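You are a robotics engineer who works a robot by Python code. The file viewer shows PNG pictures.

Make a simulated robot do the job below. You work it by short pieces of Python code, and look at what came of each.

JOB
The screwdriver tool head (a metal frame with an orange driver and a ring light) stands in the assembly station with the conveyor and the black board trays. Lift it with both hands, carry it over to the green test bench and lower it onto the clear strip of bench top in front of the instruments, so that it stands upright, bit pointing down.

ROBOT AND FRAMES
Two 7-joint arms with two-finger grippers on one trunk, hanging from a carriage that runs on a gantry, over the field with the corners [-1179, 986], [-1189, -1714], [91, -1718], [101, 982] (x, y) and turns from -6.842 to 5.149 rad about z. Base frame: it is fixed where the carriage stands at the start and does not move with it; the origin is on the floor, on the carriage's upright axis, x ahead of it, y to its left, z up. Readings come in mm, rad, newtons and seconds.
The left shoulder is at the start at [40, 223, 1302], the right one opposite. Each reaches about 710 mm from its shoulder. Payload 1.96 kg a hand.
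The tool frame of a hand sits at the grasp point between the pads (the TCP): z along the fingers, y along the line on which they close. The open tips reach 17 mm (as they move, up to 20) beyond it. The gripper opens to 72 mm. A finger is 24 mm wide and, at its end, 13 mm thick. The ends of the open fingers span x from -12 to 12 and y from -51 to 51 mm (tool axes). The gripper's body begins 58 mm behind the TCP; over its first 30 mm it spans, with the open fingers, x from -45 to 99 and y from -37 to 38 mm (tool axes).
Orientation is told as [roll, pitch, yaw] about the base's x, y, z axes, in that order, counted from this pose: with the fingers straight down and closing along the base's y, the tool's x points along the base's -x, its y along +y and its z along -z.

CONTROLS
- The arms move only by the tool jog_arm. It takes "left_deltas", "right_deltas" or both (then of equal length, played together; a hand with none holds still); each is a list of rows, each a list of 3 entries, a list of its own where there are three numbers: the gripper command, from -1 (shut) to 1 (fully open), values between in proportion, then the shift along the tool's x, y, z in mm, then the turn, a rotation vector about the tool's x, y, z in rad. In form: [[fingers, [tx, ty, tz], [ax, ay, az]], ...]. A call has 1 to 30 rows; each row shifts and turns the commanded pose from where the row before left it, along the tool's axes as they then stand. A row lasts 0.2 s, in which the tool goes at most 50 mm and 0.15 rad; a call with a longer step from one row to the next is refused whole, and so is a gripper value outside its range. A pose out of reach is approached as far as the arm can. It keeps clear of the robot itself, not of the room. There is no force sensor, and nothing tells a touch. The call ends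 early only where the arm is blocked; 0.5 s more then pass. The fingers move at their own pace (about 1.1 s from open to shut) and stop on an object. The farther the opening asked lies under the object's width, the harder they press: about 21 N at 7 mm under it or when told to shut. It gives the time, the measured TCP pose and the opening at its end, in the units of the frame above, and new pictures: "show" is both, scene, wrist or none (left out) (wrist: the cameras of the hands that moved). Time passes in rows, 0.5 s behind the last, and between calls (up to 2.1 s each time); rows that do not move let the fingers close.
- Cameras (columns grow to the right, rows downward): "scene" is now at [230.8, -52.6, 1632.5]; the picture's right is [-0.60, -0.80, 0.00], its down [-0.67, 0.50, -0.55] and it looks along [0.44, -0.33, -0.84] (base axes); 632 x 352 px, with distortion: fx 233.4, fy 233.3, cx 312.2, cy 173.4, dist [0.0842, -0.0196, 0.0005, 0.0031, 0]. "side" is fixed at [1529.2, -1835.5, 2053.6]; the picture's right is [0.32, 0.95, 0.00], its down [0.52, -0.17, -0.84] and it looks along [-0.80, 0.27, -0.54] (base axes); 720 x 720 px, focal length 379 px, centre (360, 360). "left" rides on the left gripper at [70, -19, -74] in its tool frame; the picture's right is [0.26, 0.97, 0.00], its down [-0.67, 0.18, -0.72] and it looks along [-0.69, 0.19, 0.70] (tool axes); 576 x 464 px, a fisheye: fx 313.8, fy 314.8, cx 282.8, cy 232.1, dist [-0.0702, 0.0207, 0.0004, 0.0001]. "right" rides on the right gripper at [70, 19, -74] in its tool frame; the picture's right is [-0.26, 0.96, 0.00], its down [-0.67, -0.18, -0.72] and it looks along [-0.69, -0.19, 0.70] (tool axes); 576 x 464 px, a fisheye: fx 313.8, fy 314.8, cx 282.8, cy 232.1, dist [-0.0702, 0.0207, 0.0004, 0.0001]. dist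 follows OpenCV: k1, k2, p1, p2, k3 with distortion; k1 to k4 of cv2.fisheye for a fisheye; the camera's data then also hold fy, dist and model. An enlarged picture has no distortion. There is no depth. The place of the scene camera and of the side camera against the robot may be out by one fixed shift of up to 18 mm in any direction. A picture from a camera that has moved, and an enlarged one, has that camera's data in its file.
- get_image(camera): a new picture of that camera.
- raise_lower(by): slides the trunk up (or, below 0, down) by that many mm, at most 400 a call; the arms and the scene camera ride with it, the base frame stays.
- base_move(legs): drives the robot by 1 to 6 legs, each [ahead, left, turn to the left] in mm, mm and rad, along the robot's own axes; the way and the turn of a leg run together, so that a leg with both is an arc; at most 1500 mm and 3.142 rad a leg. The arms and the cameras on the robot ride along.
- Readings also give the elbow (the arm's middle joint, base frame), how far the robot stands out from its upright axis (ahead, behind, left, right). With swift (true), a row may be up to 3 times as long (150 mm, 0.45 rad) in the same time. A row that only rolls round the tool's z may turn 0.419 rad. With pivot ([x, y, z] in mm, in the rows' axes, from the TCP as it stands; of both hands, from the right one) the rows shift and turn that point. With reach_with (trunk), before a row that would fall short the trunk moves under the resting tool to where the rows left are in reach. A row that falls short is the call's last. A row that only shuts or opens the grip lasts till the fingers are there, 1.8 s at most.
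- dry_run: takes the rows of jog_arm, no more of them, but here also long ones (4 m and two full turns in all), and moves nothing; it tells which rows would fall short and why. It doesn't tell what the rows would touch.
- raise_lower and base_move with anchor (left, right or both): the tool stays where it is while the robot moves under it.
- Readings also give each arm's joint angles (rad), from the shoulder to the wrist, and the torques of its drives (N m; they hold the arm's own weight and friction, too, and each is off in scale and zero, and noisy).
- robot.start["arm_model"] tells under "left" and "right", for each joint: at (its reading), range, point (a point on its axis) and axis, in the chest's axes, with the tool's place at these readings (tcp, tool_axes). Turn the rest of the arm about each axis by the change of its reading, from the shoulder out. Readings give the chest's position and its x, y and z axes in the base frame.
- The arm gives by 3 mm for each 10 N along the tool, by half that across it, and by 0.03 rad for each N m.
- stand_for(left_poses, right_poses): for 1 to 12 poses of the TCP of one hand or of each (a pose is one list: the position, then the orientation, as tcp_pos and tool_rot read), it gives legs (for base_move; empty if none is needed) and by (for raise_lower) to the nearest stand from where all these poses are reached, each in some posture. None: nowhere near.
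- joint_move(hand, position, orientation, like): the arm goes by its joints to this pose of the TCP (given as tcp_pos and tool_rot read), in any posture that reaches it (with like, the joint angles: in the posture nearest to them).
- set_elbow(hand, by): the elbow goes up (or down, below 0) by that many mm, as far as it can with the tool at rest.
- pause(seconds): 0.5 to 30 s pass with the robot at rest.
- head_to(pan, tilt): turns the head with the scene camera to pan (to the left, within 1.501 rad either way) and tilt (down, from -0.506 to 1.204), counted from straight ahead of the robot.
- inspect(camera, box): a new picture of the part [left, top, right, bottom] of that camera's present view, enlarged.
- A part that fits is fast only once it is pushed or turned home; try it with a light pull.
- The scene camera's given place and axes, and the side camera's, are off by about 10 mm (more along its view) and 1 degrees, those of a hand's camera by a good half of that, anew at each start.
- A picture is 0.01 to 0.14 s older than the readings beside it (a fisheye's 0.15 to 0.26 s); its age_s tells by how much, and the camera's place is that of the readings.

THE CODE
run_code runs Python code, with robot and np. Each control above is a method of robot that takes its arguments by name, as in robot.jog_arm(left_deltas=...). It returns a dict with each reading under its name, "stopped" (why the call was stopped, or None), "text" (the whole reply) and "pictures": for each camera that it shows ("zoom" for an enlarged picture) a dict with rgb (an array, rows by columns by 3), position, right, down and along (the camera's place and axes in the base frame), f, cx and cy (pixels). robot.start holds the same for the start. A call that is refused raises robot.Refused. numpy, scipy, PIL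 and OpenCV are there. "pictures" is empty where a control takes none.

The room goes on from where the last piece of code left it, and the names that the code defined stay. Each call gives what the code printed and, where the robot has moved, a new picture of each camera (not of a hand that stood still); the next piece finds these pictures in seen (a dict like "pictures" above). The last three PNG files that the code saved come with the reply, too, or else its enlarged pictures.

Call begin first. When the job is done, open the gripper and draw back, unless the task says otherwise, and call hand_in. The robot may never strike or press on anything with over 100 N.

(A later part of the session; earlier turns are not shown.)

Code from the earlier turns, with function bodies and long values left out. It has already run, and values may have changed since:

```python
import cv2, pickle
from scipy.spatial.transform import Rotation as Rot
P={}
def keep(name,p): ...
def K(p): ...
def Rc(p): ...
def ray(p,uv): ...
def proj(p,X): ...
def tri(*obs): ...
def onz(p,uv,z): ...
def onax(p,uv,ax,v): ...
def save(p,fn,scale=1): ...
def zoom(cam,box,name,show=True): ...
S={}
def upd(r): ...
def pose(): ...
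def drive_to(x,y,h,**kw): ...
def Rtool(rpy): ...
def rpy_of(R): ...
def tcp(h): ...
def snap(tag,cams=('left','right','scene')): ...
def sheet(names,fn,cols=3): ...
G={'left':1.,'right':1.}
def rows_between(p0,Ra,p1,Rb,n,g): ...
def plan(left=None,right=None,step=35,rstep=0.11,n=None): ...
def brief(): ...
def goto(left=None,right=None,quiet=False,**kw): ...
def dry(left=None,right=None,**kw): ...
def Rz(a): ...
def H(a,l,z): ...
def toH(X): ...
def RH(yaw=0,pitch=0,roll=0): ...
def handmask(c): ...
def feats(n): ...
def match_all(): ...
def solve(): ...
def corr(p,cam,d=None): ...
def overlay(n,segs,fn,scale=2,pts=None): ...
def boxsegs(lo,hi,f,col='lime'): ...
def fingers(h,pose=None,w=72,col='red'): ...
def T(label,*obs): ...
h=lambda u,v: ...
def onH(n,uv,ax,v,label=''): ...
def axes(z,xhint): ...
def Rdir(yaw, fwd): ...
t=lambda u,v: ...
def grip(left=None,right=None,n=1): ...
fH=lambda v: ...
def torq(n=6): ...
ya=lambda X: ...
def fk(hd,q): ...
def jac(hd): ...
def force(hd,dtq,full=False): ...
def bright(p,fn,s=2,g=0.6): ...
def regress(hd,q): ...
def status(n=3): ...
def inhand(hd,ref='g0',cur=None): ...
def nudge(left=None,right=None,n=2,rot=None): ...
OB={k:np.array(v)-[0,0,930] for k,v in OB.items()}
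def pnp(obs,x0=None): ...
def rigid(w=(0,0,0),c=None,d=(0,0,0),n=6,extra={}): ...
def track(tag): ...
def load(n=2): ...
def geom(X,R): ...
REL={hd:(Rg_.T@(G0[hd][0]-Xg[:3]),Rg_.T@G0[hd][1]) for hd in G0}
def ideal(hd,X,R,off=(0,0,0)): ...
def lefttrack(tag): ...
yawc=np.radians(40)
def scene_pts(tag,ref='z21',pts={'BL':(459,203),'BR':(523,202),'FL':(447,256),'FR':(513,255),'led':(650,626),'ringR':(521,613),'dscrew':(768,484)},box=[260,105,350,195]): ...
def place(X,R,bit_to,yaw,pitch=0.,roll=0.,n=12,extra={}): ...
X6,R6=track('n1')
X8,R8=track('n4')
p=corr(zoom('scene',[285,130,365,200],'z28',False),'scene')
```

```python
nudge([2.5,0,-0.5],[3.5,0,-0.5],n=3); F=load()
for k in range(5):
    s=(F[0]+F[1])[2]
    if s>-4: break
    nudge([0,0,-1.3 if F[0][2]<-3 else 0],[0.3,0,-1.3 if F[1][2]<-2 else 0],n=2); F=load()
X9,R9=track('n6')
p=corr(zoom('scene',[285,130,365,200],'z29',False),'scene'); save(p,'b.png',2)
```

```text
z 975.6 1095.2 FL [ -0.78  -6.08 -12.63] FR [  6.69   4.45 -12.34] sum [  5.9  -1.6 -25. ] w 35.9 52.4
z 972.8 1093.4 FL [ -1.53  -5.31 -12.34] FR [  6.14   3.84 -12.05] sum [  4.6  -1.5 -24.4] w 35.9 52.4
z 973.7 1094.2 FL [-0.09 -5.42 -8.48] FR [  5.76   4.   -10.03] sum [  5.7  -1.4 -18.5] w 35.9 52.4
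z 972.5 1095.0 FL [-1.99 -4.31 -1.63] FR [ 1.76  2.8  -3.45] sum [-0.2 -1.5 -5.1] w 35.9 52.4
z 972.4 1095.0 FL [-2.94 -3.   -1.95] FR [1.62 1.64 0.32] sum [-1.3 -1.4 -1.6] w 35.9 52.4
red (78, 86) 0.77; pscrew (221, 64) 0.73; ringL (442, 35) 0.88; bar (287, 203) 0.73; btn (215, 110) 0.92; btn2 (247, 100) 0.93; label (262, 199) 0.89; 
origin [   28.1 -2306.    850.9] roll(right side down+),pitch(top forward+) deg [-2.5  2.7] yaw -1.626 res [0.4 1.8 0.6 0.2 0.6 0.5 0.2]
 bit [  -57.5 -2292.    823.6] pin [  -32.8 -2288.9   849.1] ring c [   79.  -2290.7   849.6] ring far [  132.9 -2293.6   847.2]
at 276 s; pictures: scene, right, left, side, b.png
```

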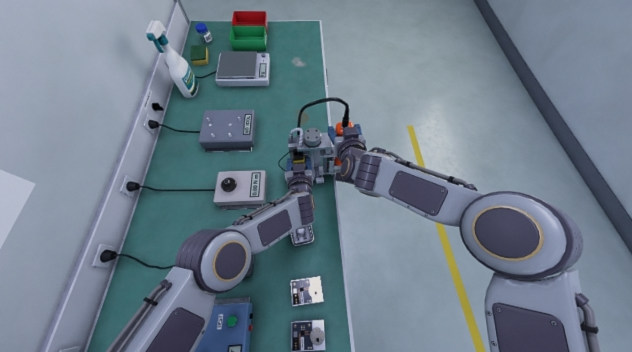

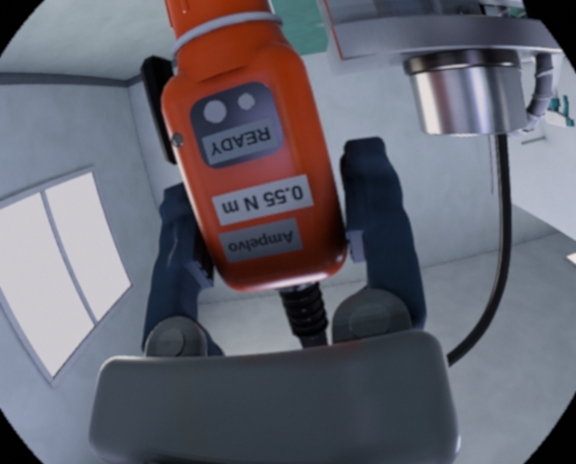

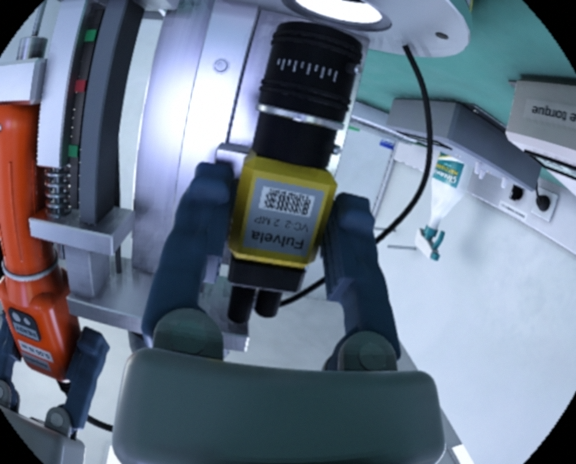

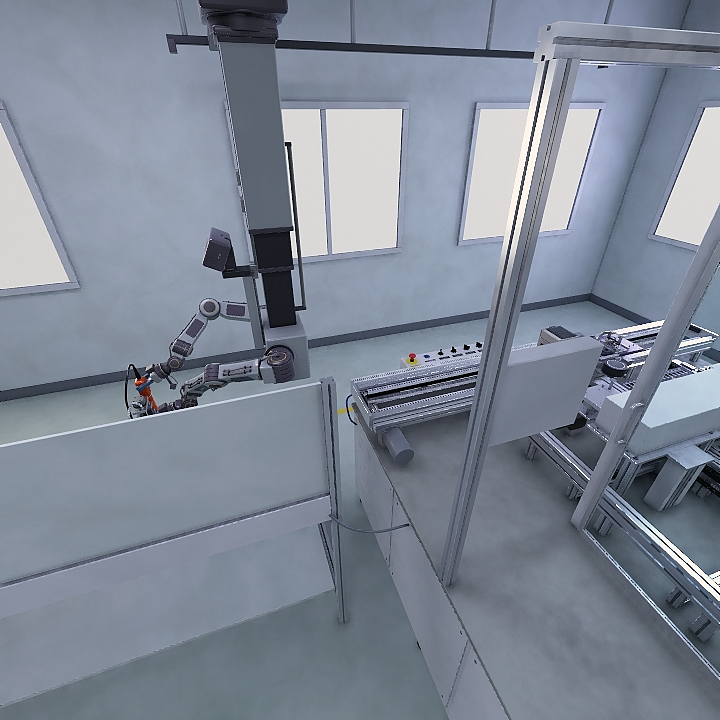

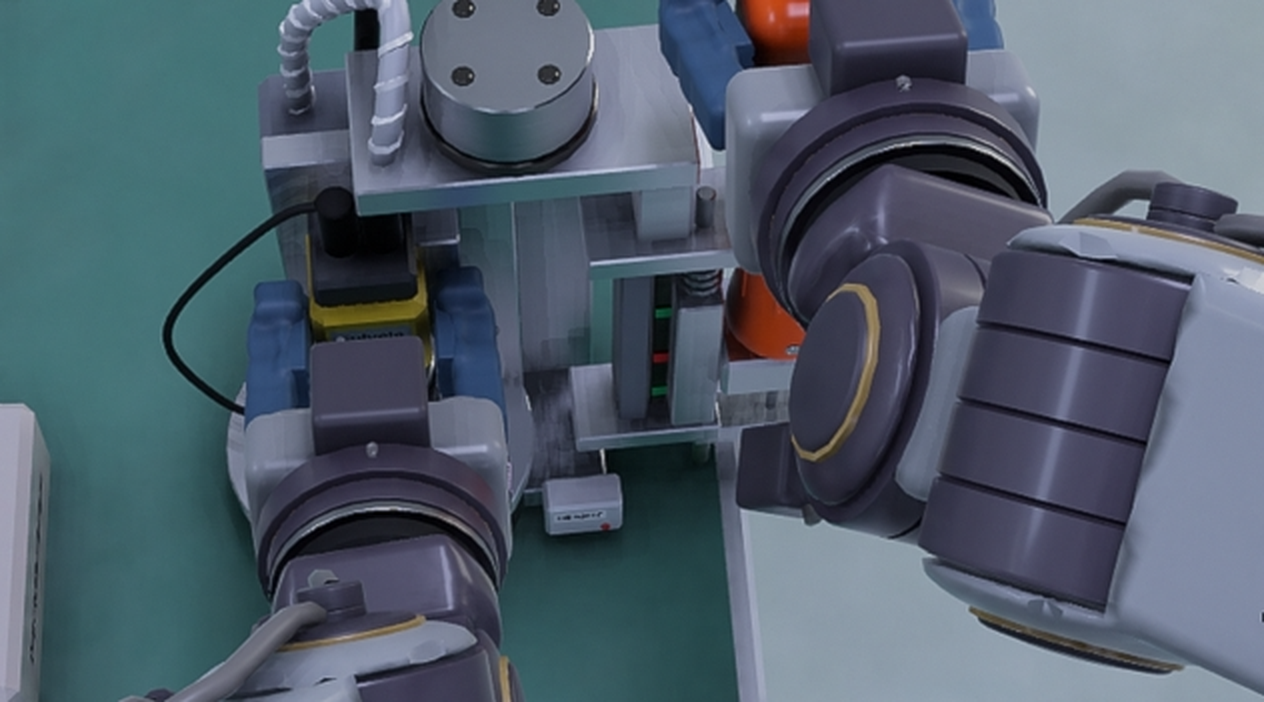

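```python
grip(left=0.1); grip(left=0.4,n=2); load()
Xa,Ra=track('n7')
goto(ideal('left',Xa,Ra,(-2,0,0)),n=5,quiet=True); load()
Xa,Ra=track('n8')
goto(ideal('left',Xa,Ra,(-1,0,0)),n=2,quiet=True); load(3)
grip(left=0.1); grip(left=-1,n=2); load()
if 35<S['left_width']<38.5:
    grip(right=0.6); grip(right=1,n=2); load(3)
    p,R=tcp('right'); goto(right=(p-R[:,2]*68,R),n=6,quiet=True); load(3)
    snap('n9')
    for c in('left','right','scene'): corr(P['n9_'+c],c)
    Xb,Rb=pnp([x for x in lefttrack('n9')])
```

```text
widths 39.8 52.4
widths 49.2 52.4
z 971.9 1095.1 FL [-5.83  2.14  1.53] FR [ 2.2  -0.98  2.76] sum [-3.6  1.2  4.3] w 49.2 52.4
red (104, 109) 0.69; pscrew (213, 65) 0.75; ringL (435, 32) 0.88; bar (280, 203) 0.77; btn (215, 110) 0.92; btn2 (247, 100) 0.94; label (262, 198) 0.89; 
origin [   33.9 -2325.3   855.5] roll(right side down+),pitch(top forward+) deg [-2.1 -4.3] yaw -1.464 res [9.7 8.1 1.1 0.6 2.2 0.8 0.2]
 bit [  -52.3 -2328.7   826.5] pin [  -28.9 -2318.7   851.5] ring c [   81.7 -2302.3   852.3] ring far [  135.4 -2296.6   850.4]
left err [-1.8 -0.5  0.1] 0.007
z 972.8 1094.7 FL [0.19 0.09 0.64] FR [-2.97 -1.51  6.41] sum [-2.8 -1.4  7. ] w 49.9 52.4
red (84, 83) 0.74; pscrew (228, 67) 0.85; ringL (442, 44) 0.89; bar (297, 202) 0.7; btn (215, 110) 0.93; btn2 (247, 100) 0.95; label (262, 198) 0.89; 
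origin [   26.  -2305.4   849.9] roll(right side down+),pitch(top forward+) deg [-2.8  2.9] yaw -1.633 res [0.8 1.7 0.8 0.3 0.5 0.4 0.4]
 bit [  -59.7 -2290.7   823. ] pin [  -34.8 -2287.9   848.4] ring c [   77.  -2290.5   848.4] ring far [  130.8 -2293.8   845.8]
left err [-1.8  2.3 -0.3] 0.002
z 971.0 1094.6 FL [-0.16  0.06  0.37] FR [-2.29 -0.66  5.76] sum [-2.4 -0.6  6.1] w 49.9 52.4
widths 39.3 52.4
widths 36.9 52.4
z 970.8 1094.6 FL [-3.3   6.04  0.9 ] FR [-0.08 -1.77  5.24] sum [-3.4  4.3  6.1] w 36.9 52.4
widths 36.9 57.8
widths 36.9 71.5
z 970.9 1090.5 FL [-0.77  4.89  1.06] FR [0.38 0.32 0.29] sum [-0.4  5.2  1.4] w 36.9 71.5
right err [-0.4 -0.6  1.6] 0.002
z 970.9 1121.0 FL [0.58 4.58 0.48] FR [-0.66  0.14  1.27] sum [-0.1  4.7  1.8] w 36.9 71.5
red (97, 93) 0.89; pscrew (228, 83) 0.87; ringL (430, 41) 0.95; bar (283, 206) 0.91; 
origin [   27.1 -2307.6   850. ] roll(right side down+),pitch(top forward+) deg [-2.5  2.5] yaw -1.614 res [0.6 1.3 0.7 0.5]
 bit [  -58.7 -2294.8   822.6] pin [  -34.  -2291.3   848.1] ring c [   77.8 -2291.7   848.5] ring far [  131.7 -2293.9   846.2]
at 294 s; pictures: scene, right, left, side
```

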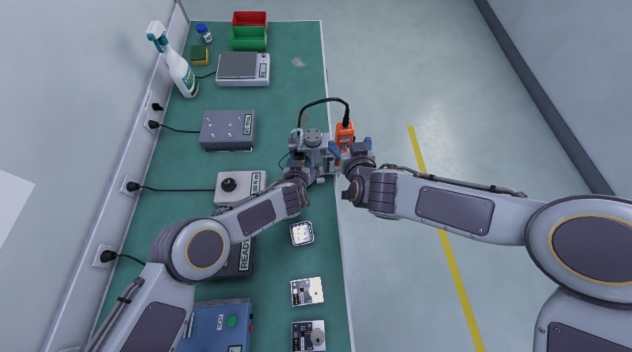

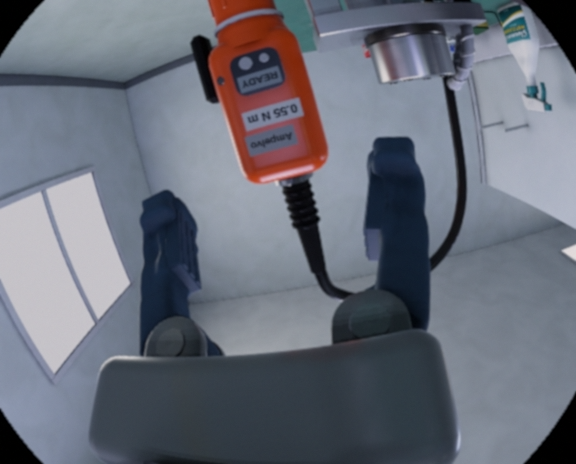

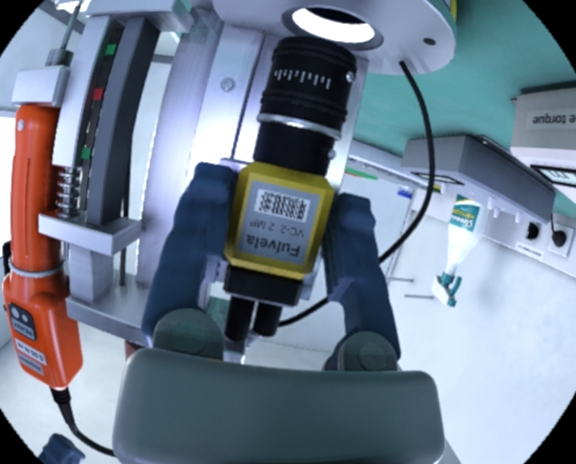

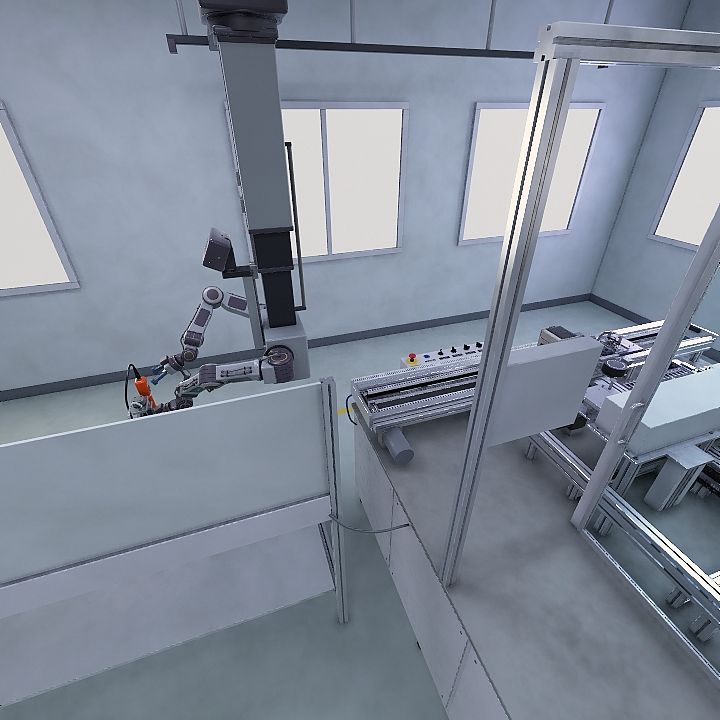

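```python
upd(robot.jog_arm(left_deltas=[[-1,[0,0.4,0],[0,0,0]]]*2)); load()
Xb,Rb=pnp(lefttrack('n9')+[('n9_right','btn',(246,63)),('n9_right','btn2',(263,58)),('n9_right','label',(272,114))])
Rc_=Rb@Rz(yawc)@REL['right'][1]
cage=Xb[:3]+Rb@np.array([-10.5,-85.5,242])+Rc_[:,2]*1
r=dry(right=(cage,Rc_)); r=dry(right=(cage-Rc_[:,2]*65,Rc_))
if 'every row' in r['text']:
    goto(right=(cage-Rc_[:,2]*65,Rc_),rstep=0.07,quiet=True)
    goto(right=(cage-Rc_[:,2]*18,Rc_),step=12,quiet=True); F=load()
    if np.linalg.norm(F[1])<4:
        goto(right=(cage,Rc_),step=6,quiet=True); F=load()
snap('o0')
for c in('left','right','scene'): corr(P['o0_'+c],c)
p=corr(zoom('scene',[285,110,375,200],'z30',False),'scene'); save(p,'b.png',2)
```

```text
z 970.9 1121.0 FL [0.58 3.63 0.34] FR [-1.47 -0.04  1.46] sum [-0.9  3.6  1.8] w 36.9 71.5
red (97, 93) 0.89; pscrew (228, 83) 0.87; ringL (430, 41) 0.95; bar (283, 206) 0.91; 
origin [   27.1 -2306.9   850. ] roll(right side down+),pitch(top forward+) deg [-2.3  3.4] yaw -1.601 res [0.7 1.5 0.7 0.9 0.5 0.8 0.3]
 bit [  -58.8 -2294.6   822.5] pin [  -34.2 -2291.3   848.1] ring c [   77.6 -2290.3   849. ] ring far [  131.5 -2291.8   846.8]
every row is in reach
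every row is in reach
right err [ 0.4  3.1 -0.7] 0.005
right err [ 0.3 -0.9  1.3] 0.004
z 970.9 1105.9 FL [0.25 4.33 0.67] FR [ 1.13  0.96 -0.32] sum [1.4 5.3 0.4] w 36.9 71.5
right err [-0.  -1.2 -0.8] 0.004
z 971.3 1094.0 FL [4.15 2.73 0.76] FR [-0.74  0.8   0.37] sum [3.4 3.5 1.1] w 36.9 71.5
at 302 s; pictures: scene, right, side, b.png
```

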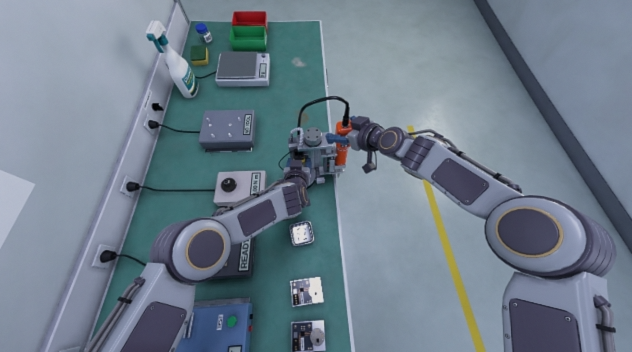

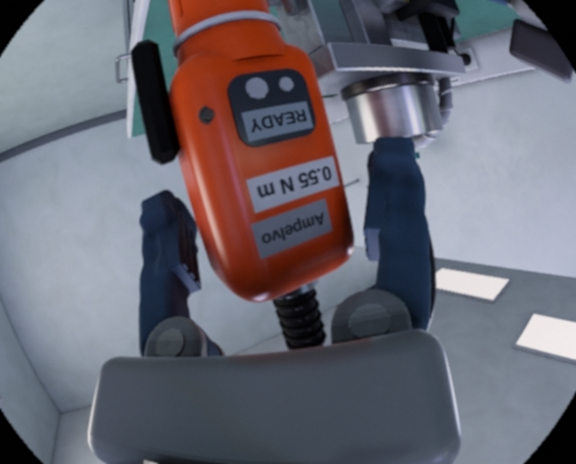

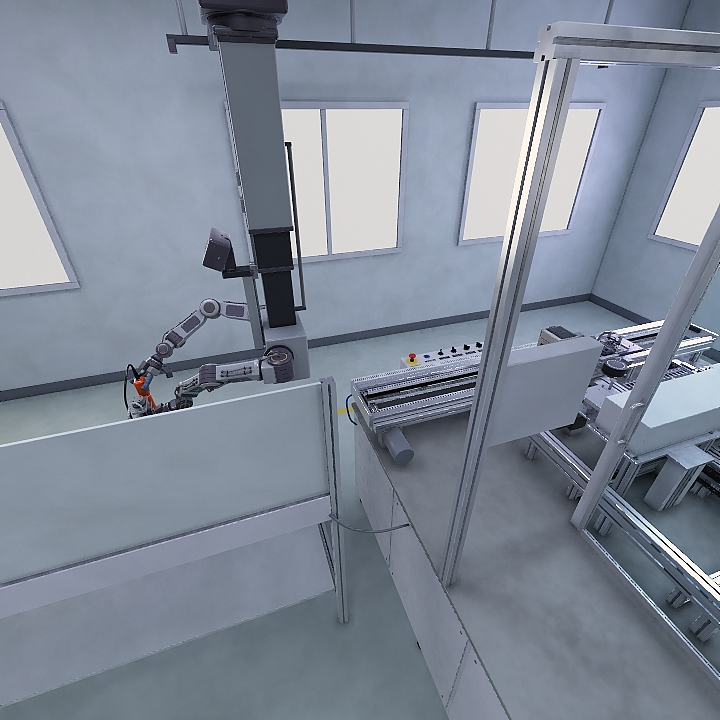

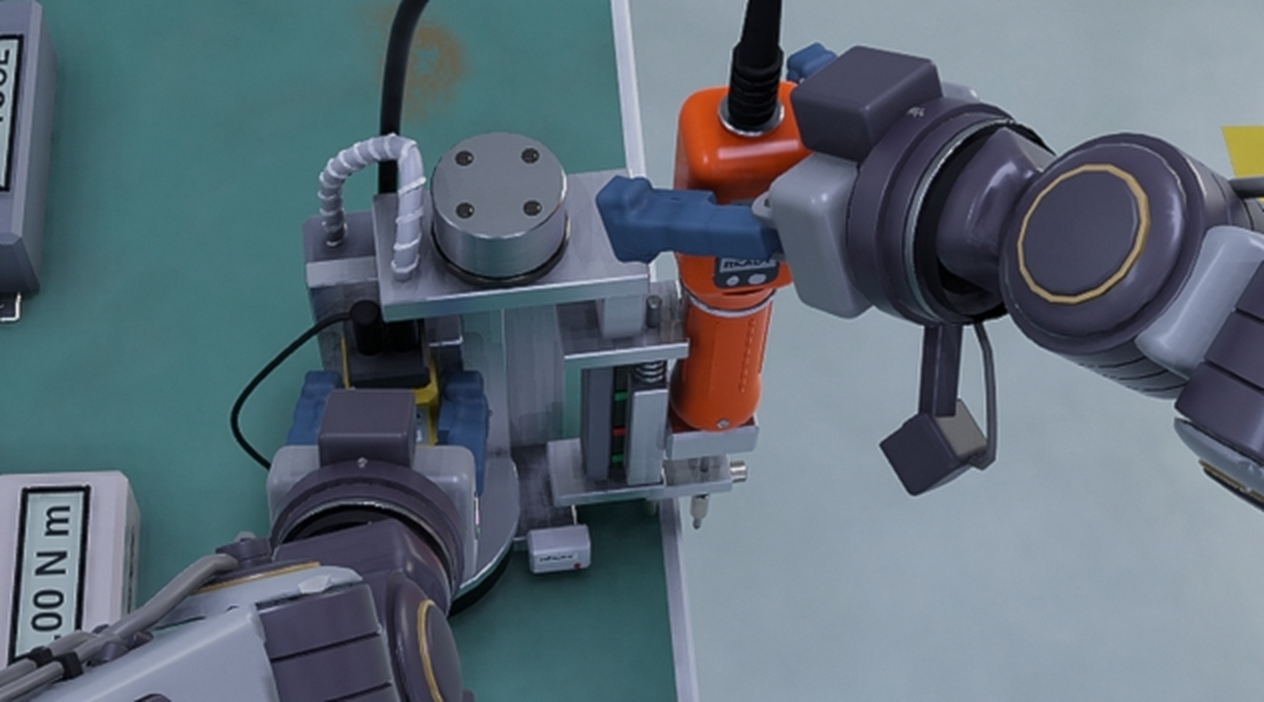

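```python
PT={'BL':(464,158),'BR':(530,156),'FL':(464,210),'FR':(532,208),'led':(577,566),'dscrew':(723,424)}
sp=lambda tag:scene_pts(tag,'z30',PT,[285,110,375,200])
upd(robot.jog_arm(right_deltas=[[1,[0,1.2,0],[0,0,0]]]*2)); load(); sp('z31')
grip(left=0.12); grip(left=0.5,n=2); load(4); o=sp('z32')
upd(robot.pause(seconds=2)); load(3); o=sp('z33')
save('z33','b.png',2)
```

```text
z 970.7 1094.0 FL [-0.17  4.18  2.06] FR [ 1.71  0.04 -0.65] sum [1.5 4.2 1.4] w 36.9 71.5
BL (-1, 1) 0.94; BR (0, 1) 0.93; FL (0, 2) 0.92; FR (-1, 2) 0.93; led (0, 0) 1.0; dscrew (0, 0) 0.99; 
widths 40.4 71.5
widths 54.6 71.5
z 970.8 1093.9 FL [ 0.07 -0.    0.32] FR [ 1.06  0.18 -0.02] sum [1.1 0.2 0.3] w 54.6 71.5
BL (-1, 1) 0.98; BR (-1, 1) 0.98; FL (-1, 1) 0.99; FR (-1, 1) 0.98; led (-1, 0) 0.97; dscrew (-1, 0) 1.0; 
z 970.8 1093.9 FL [-0.22  0.1   0.43] FR [ 0.96  0.1  -0.01] sum [0.7 0.2 0.4] w 54.6 71.5
BL (-1, 1) 0.98; BR (-1, 1) 0.97; FL (-1, 1) 0.99; FR (-1, 1) 0.98; led (-1, 0) 0.97; dscrew (-1, 0) 1.0;
at 311 s; pictures: scene, left, side, b.png
```

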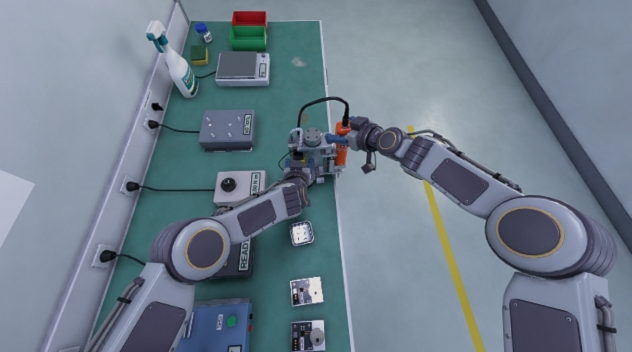

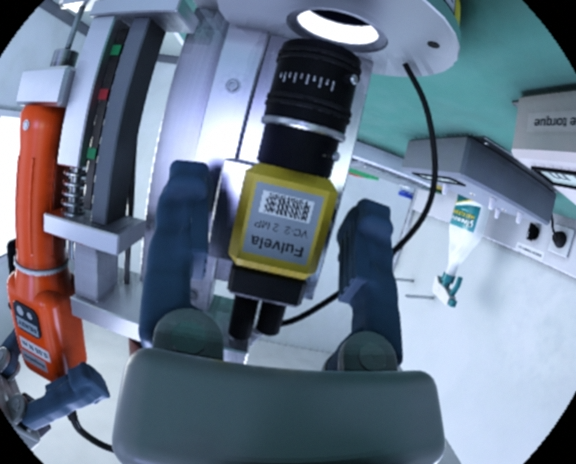

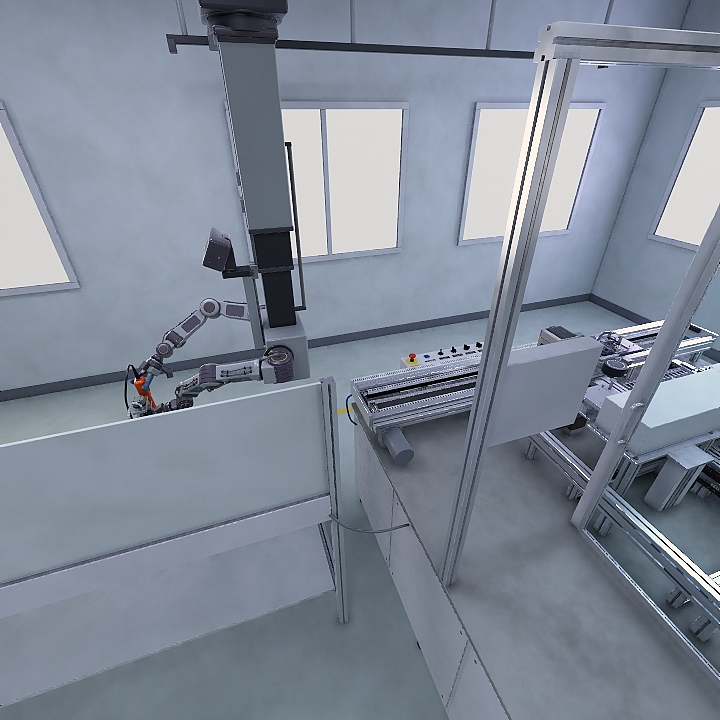

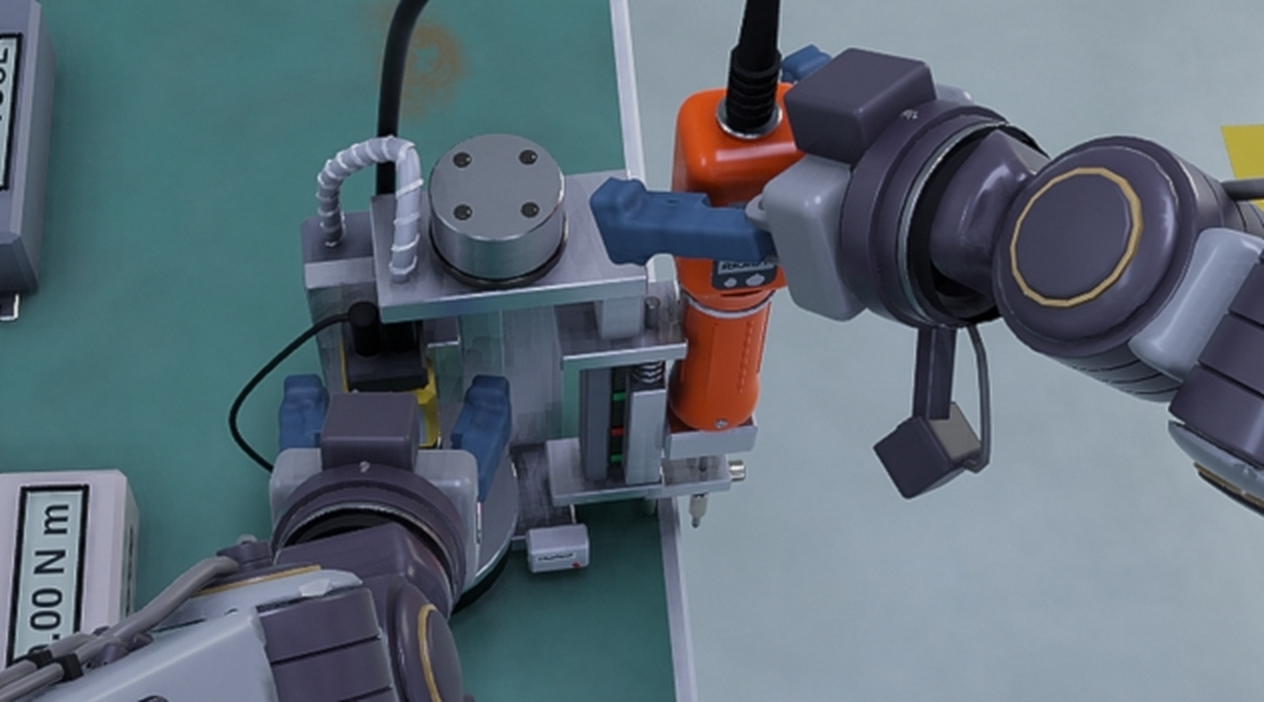

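```python
upd(robot.jog_arm(right_deltas=[[1,[0,0,-2],[0,0,0]]]*3)); load(); sp('z34')
upd(robot.jog_arm(right_deltas=[[1,[0,-1,-1],[0,0,0]]]*2)); load(); sp('z35')
upd(robot.jog_arm(right_deltas=[[1,[0,-0.6,-0.5],[0,0,0]]]*2)); load(); sp('z36')
upd(robot.pause(seconds=3)); sp('z37'); save('z37','b.png',2)
```

```text
z 970.8 1097.8 FL [-0.06  0.08  0.21] FR [0.49 0.07 0.39] sum [0.4 0.2 0.6] w 54.6 71.5
BL (0, -3) 0.98; BR (0, -3) 0.97; FL (0, -3) 0.98; FR (0, -3) 0.96; led (-1, -1) 0.98; dscrew (-1, -1) 0.98; 
z 970.8 1098.6 FL [-0.23  0.18  0.22] FR [ 1.32  0.59 -0.22] sum [1.1 0.8 0. ] w 54.6 71.8
BL (1, -6) 0.95; BR (1, -6) 0.9; FL (1, -6) 0.94; FR (0, -6) 0.95; led (0, -2) 0.96; dscrew (0, -3) 0.99; 
z 970.8 1100.0 FL [-0.86  0.21  0.94] FR [0.66 0.4  0.07] sum [-0.2  0.6  1. ] w 54.6 71.8
BL (0, -3) 0.98; BR (0, -3) 0.97; FL (0, -3) 0.98; FR (0, -3) 0.97; led (-1, -1) 0.98; dscrew (-1, -1) 0.98; 
BL (0, -3) 0.95; BR (0, -3) 0.99; FL (0, -4) 0.95; FR (0, -4) 0.92; led (-1, -1) 0.98; dscrew (-1, -1) 0.98;
at 320 s; pictures: scene, right, side, b.png
```

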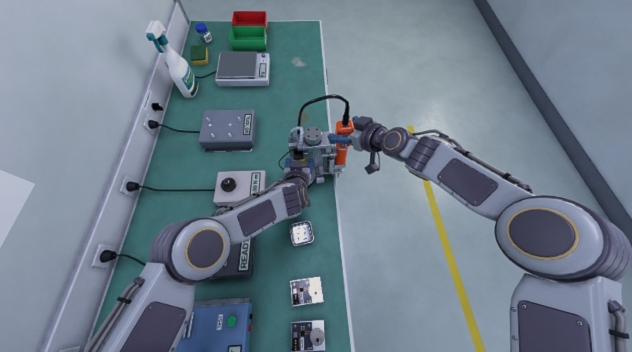

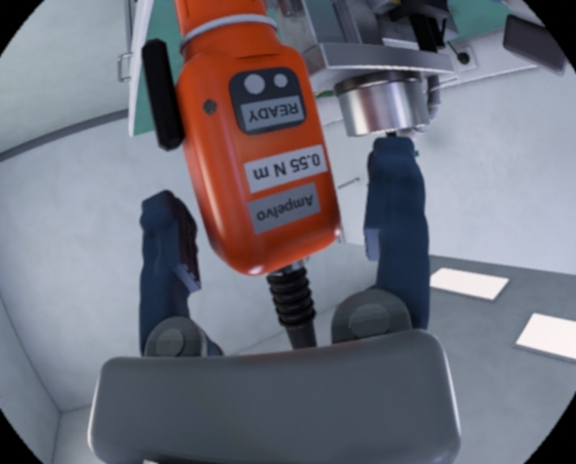

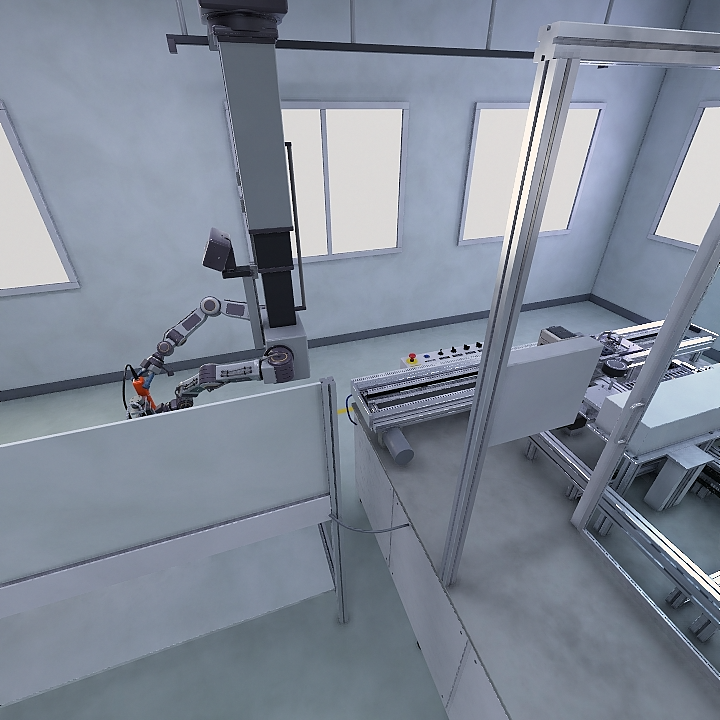

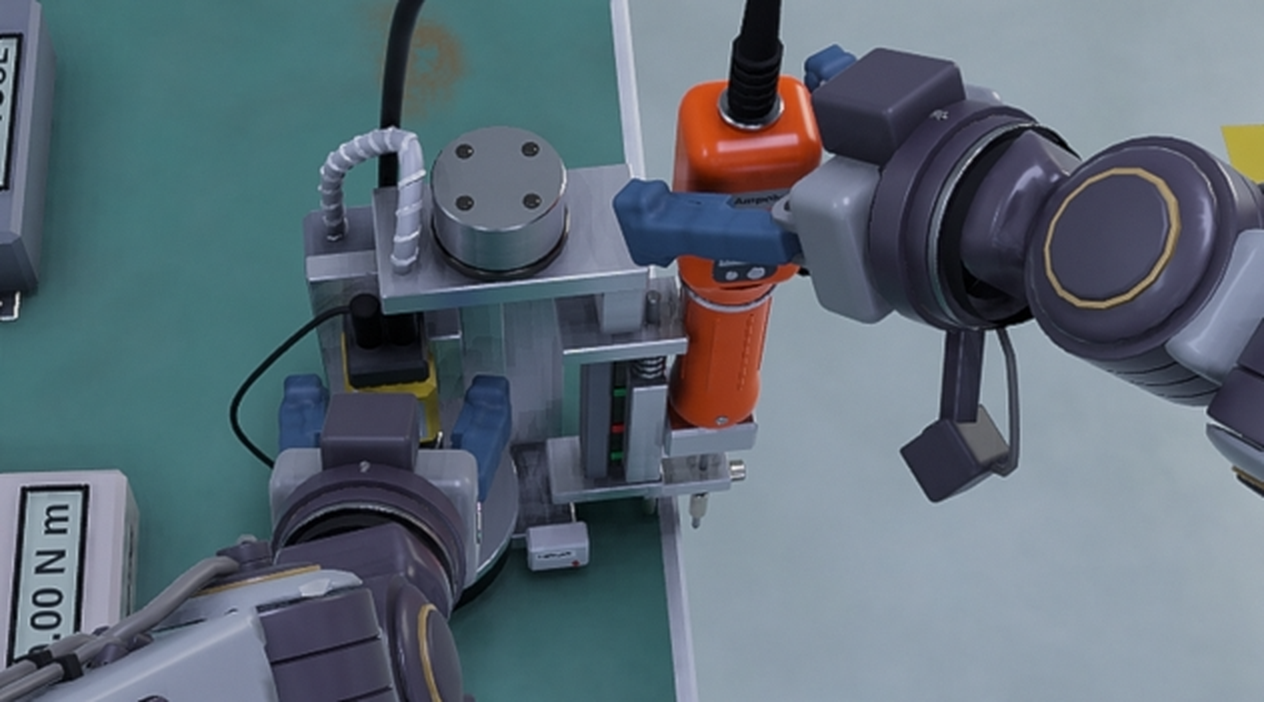

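```python
def fine(ref='z37',box=[285,110,375,200],reg=(215,62,287,135)):
    b=robot.inspect(camera='scene',box=box)['pictures']['zoom']['rgb']; a=P[ref]['rgb']; o=[]
    for x0,y0,x1,y1 in (reg,(10,225,70,300)):
        g=lambda im:cv2.cvtColor(im,cv2.COLOR_RGB2GRAY).astype(np.float32)
        W=np.array([[1,0,x0],[0,1,y0]],np.float32)
        cc,W=cv2.findTransformECC(g(a)[y0:y1,x0:x1],g(b),W,cv2.MOTION_TRANSLATION); o.append(np.array([W[0,2]-x0,W[1,2]-y0]))
    return (o[0]-o[1]).round(2)
for k in range(5):
    upd(robot.pause(seconds=0.7)); print(S['time'],fine())
upd(robot.jog_arm(right_deltas=[[1,[0,-0.7,0],[0,0,0]]]*2)); load()
for k in range(5):
    upd(robot.pause(seconds=0.7)); print(S['time'],fine())
```

```text
320.5 [ 1.29 -5.04]
321.3 [ 0.95 -4.02]
322.4 [ 0.81 -3.64]
323.9 [ 0.62 -3.27]
324.7 [ 1.26 -5.36]
z 970.7 1098.3 FL [ 0.3   0.19 -0.03] FR [0.4  0.37 0.2 ] sum [0.7 0.6 0.2] w 54.6 71.8
327.4 [-0.47  0.77]
328.1 [ 0.93 -4.57]
329.0 [ 0.57 -3.49]
329.7 [ 0.59 -3.47]
330.4 [ 0.56 -3.46]
at 330 s; pictures: scene, side, 630_zoom.png, 632_zoom.png, 634_zoom.png
```

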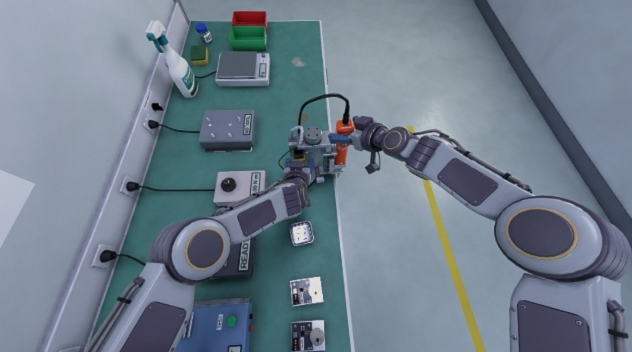

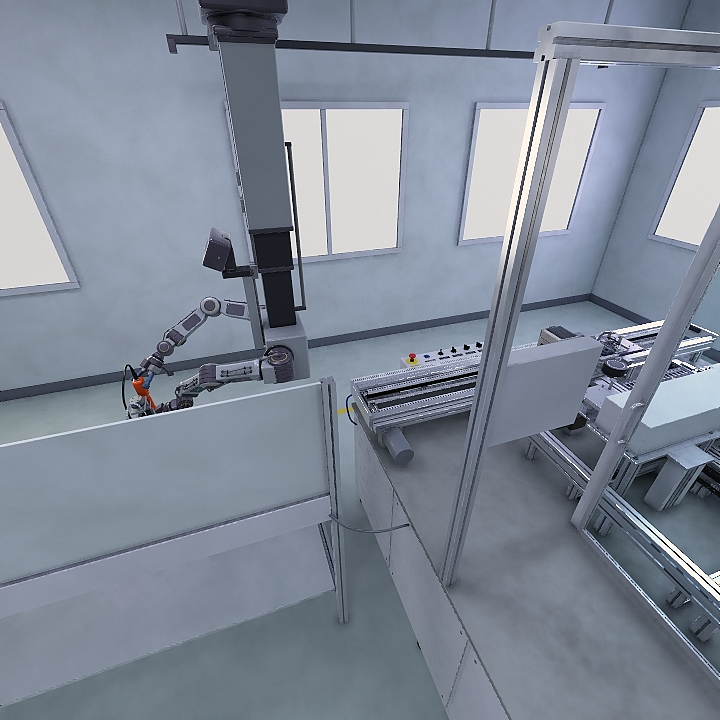

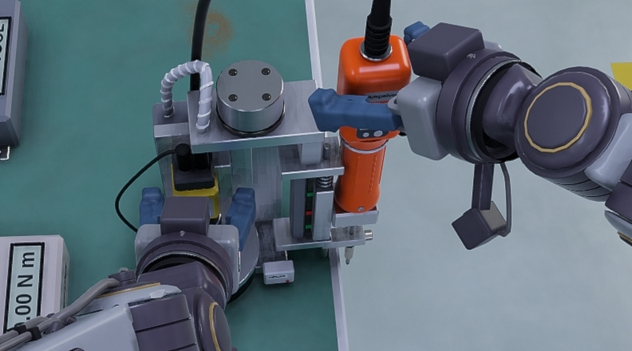

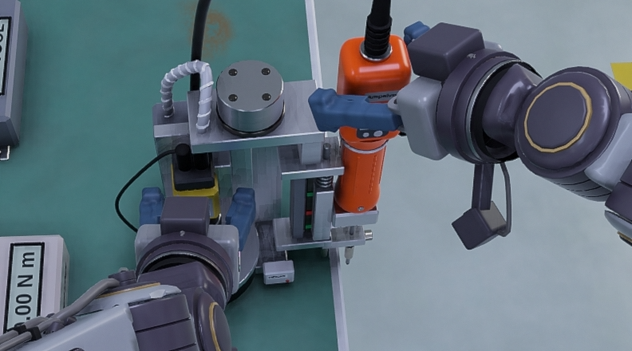

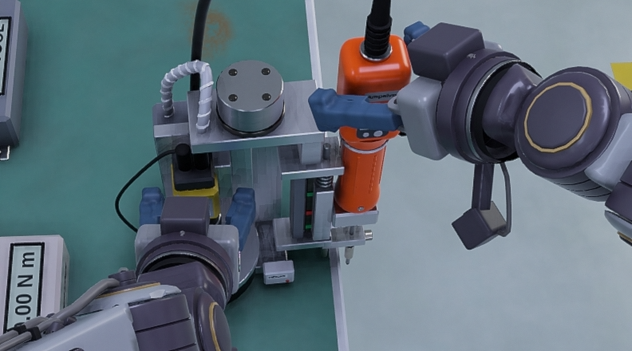

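```python
upd(robot.jog_arm(right_deltas=[[1,[0,0.3,0.9],[0,0,0]]]*10+[[1,[0,0.5,0],[0,0,0]]]*3)); load(); sp('z38')
for k in range(3):
    upd(robot.pause(seconds=0.5)); print(S['time'],fine())
snap('o1')
for c in('left','right','scene'): corr(P['o1_'+c],c)
Xc,Rc2=pnp([x for x in lefttrack('o1') if x[1]!='dscrew'])
p,R=tcp('left'); print('left rel',(Rc2.T@(p-Xc[:3])).round(1),REL['left'][0].round(1))
print('pin',onz('z38',h(650,512),849).round(1),'edge',onz('z38',h(678,512),849).round(1),onz('z38',h(660,512),849).round(1))
save('z38','b.png',2)
```

```text
z 970.8 1094.6 FL [-0.57  0.07  0.64] FR [ 0.67 -0.87  0.3 ] sum [ 0.1 -0.8  0.9] w 54.6 71.5
BL (-1, -2) 0.94; BR (-1, -1) 0.97; FL (-1, -2) 0.93; FR (-1, -1) 0.95; led (-1, -1) 0.97; dscrew (-1, 0) 0.98; 
334.9 [-0.85  2.46]
335.4 [-0.88  2.46]
336.0 [-0.87  2.44]
red (103, 94) 0.87; pscrew (233, 84) 0.87; ringL (432, 46) 0.94; bar (287, 207) 0.79; 
origin [   27.7 -2307.8   848.9] roll(right side down+),pitch(top forward+) deg [-2.6  3.8] yaw -1.617 res [0.6 1.4 0.7 0.5]
 bit [  -58.  -2294.    821.9] pin [  -33.3 -2291.2   847.4] ring c [   78.5 -2292.    847.9] ring far [  132.4 -2294.4   845.5]
left rel [-41.7  44.8 121.5] [-35.1  45.6 122.2]
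pin [  -32.  -2286.5   849. ] edge [  -45. -2286.   849.] [  -36.6 -2286.3   849. ]
at 336 s; pictures: scene, right, side, b.png
```

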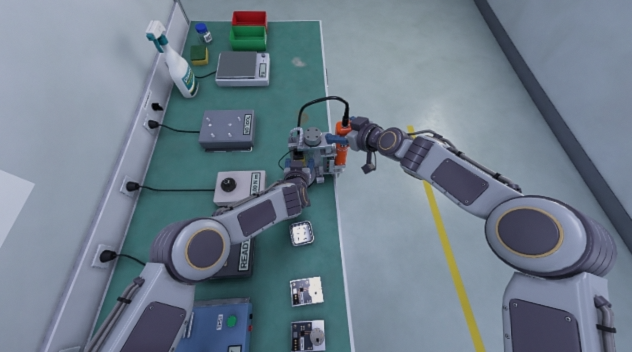

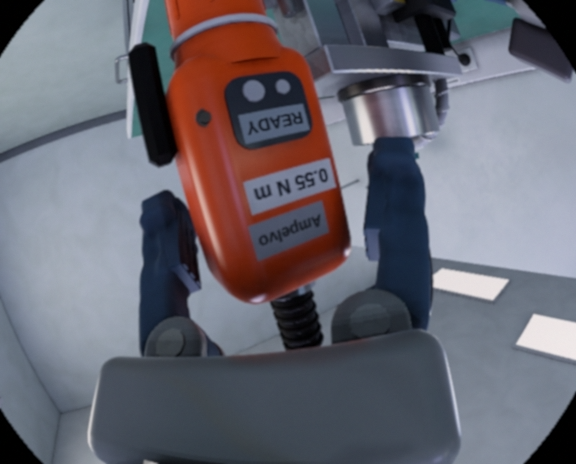

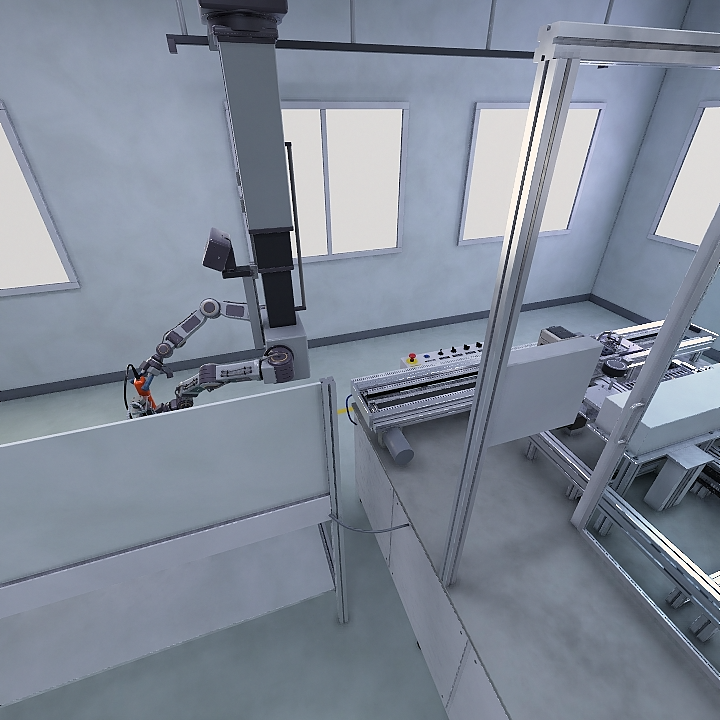

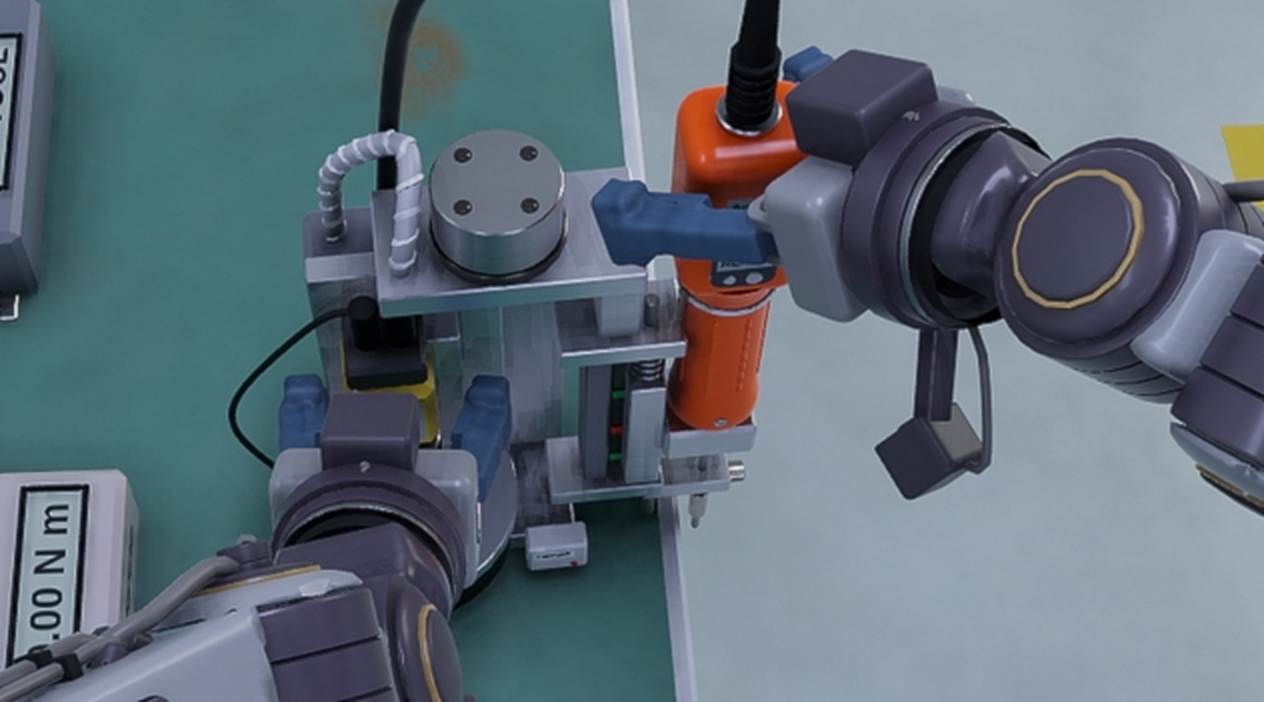

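```python
G['left']=0.35
goto(ideal('left',Xc,Rc2,(-1,0,0)),n=4,quiet=True); load()
grip(left=0.1); grip(left=-1,n=2); load()
snap('o2',['left']); corr(P['o2_left'],'left'); Xd,Rd=pnp([x for x in lefttrack('o2') if x[1]!='dscrew'])
p,R=tcp('left'); print('left rel',(Rd.T@(p-Xd[:3])).round(1))
if 35<S['left_width']<38.5 and np.linalg.norm(Xd[:3]-Xc[:3])<6:
    p,R=tcp('right')
    goto(right=(p-R[:,2]*65+R[:,1]*-0.5,R),step=8,quiet=True); load()
    pr,Rr_=ideal('right',Xd,Rd,(1,0,0))
    goto(right=(pr-Rr_[:,2]*60,Rr_),rstep=0.07,quiet=True); load()
    snap('o3')
    for c in('left','right','scene'): corr(P['o3_'+c],c)
    sheet(['g0_left','o3_left','m6_right','o3_right'],'a.png',2)
```

```text
left err [ 0.7 -0.6  0.4] 0.007
z 971.6 1094.6 FL [-1.08 -1.87  0.2 ] FR [ 2.18  0.39 -0.41] sum [ 1.1 -1.5 -0.2] w 49.0 71.5
widths 39.9 71.9
widths 37.1 71.9
z 971.1 1094.5 FL [-4.21  3.12  0.31] FR [ 3.56 -1.28 -0.46] sum [-0.6  1.8 -0.2] w 37.1 71.9
red (94, 94) 0.87; pscrew (226, 83) 0.9; ringL (431, 42) 0.95; bar (283, 208) 0.92; 
origin [   27.6 -2308.5   849.8] roll(right side down+),pitch(top forward+) deg [-2.4  4. ] yaw -1.628 res [0.5 1.1 0.6 0.4]
 bit [  -57.9 -2293.6   822.5] pin [  -33.3 -2291.2   848.2] ring c [   78.5 -2293.3   849. ] ring far [  132.4 -2296.2   846.8]
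left rel [-37.6  47.  121. ]
right err [ 0.6 -3.3 -1. ] 0.005
z 971.6 1129.2 FL [0.14 2.1  2.29] FR [0.1  0.15 0.67] sum [0.2 2.2 3. ] w 37.1 71.7
right err [ 1.4 -0.   0.9] 0.009
z 971.6 1125.0 FL [1.06 2.5  1.8 ] FR [-0.82  0.24  1.1 ] sum [0.2 2.7 2.9] w 37.1 71.7
at 348 s; pictures: scene, right, left, side, a.png
```

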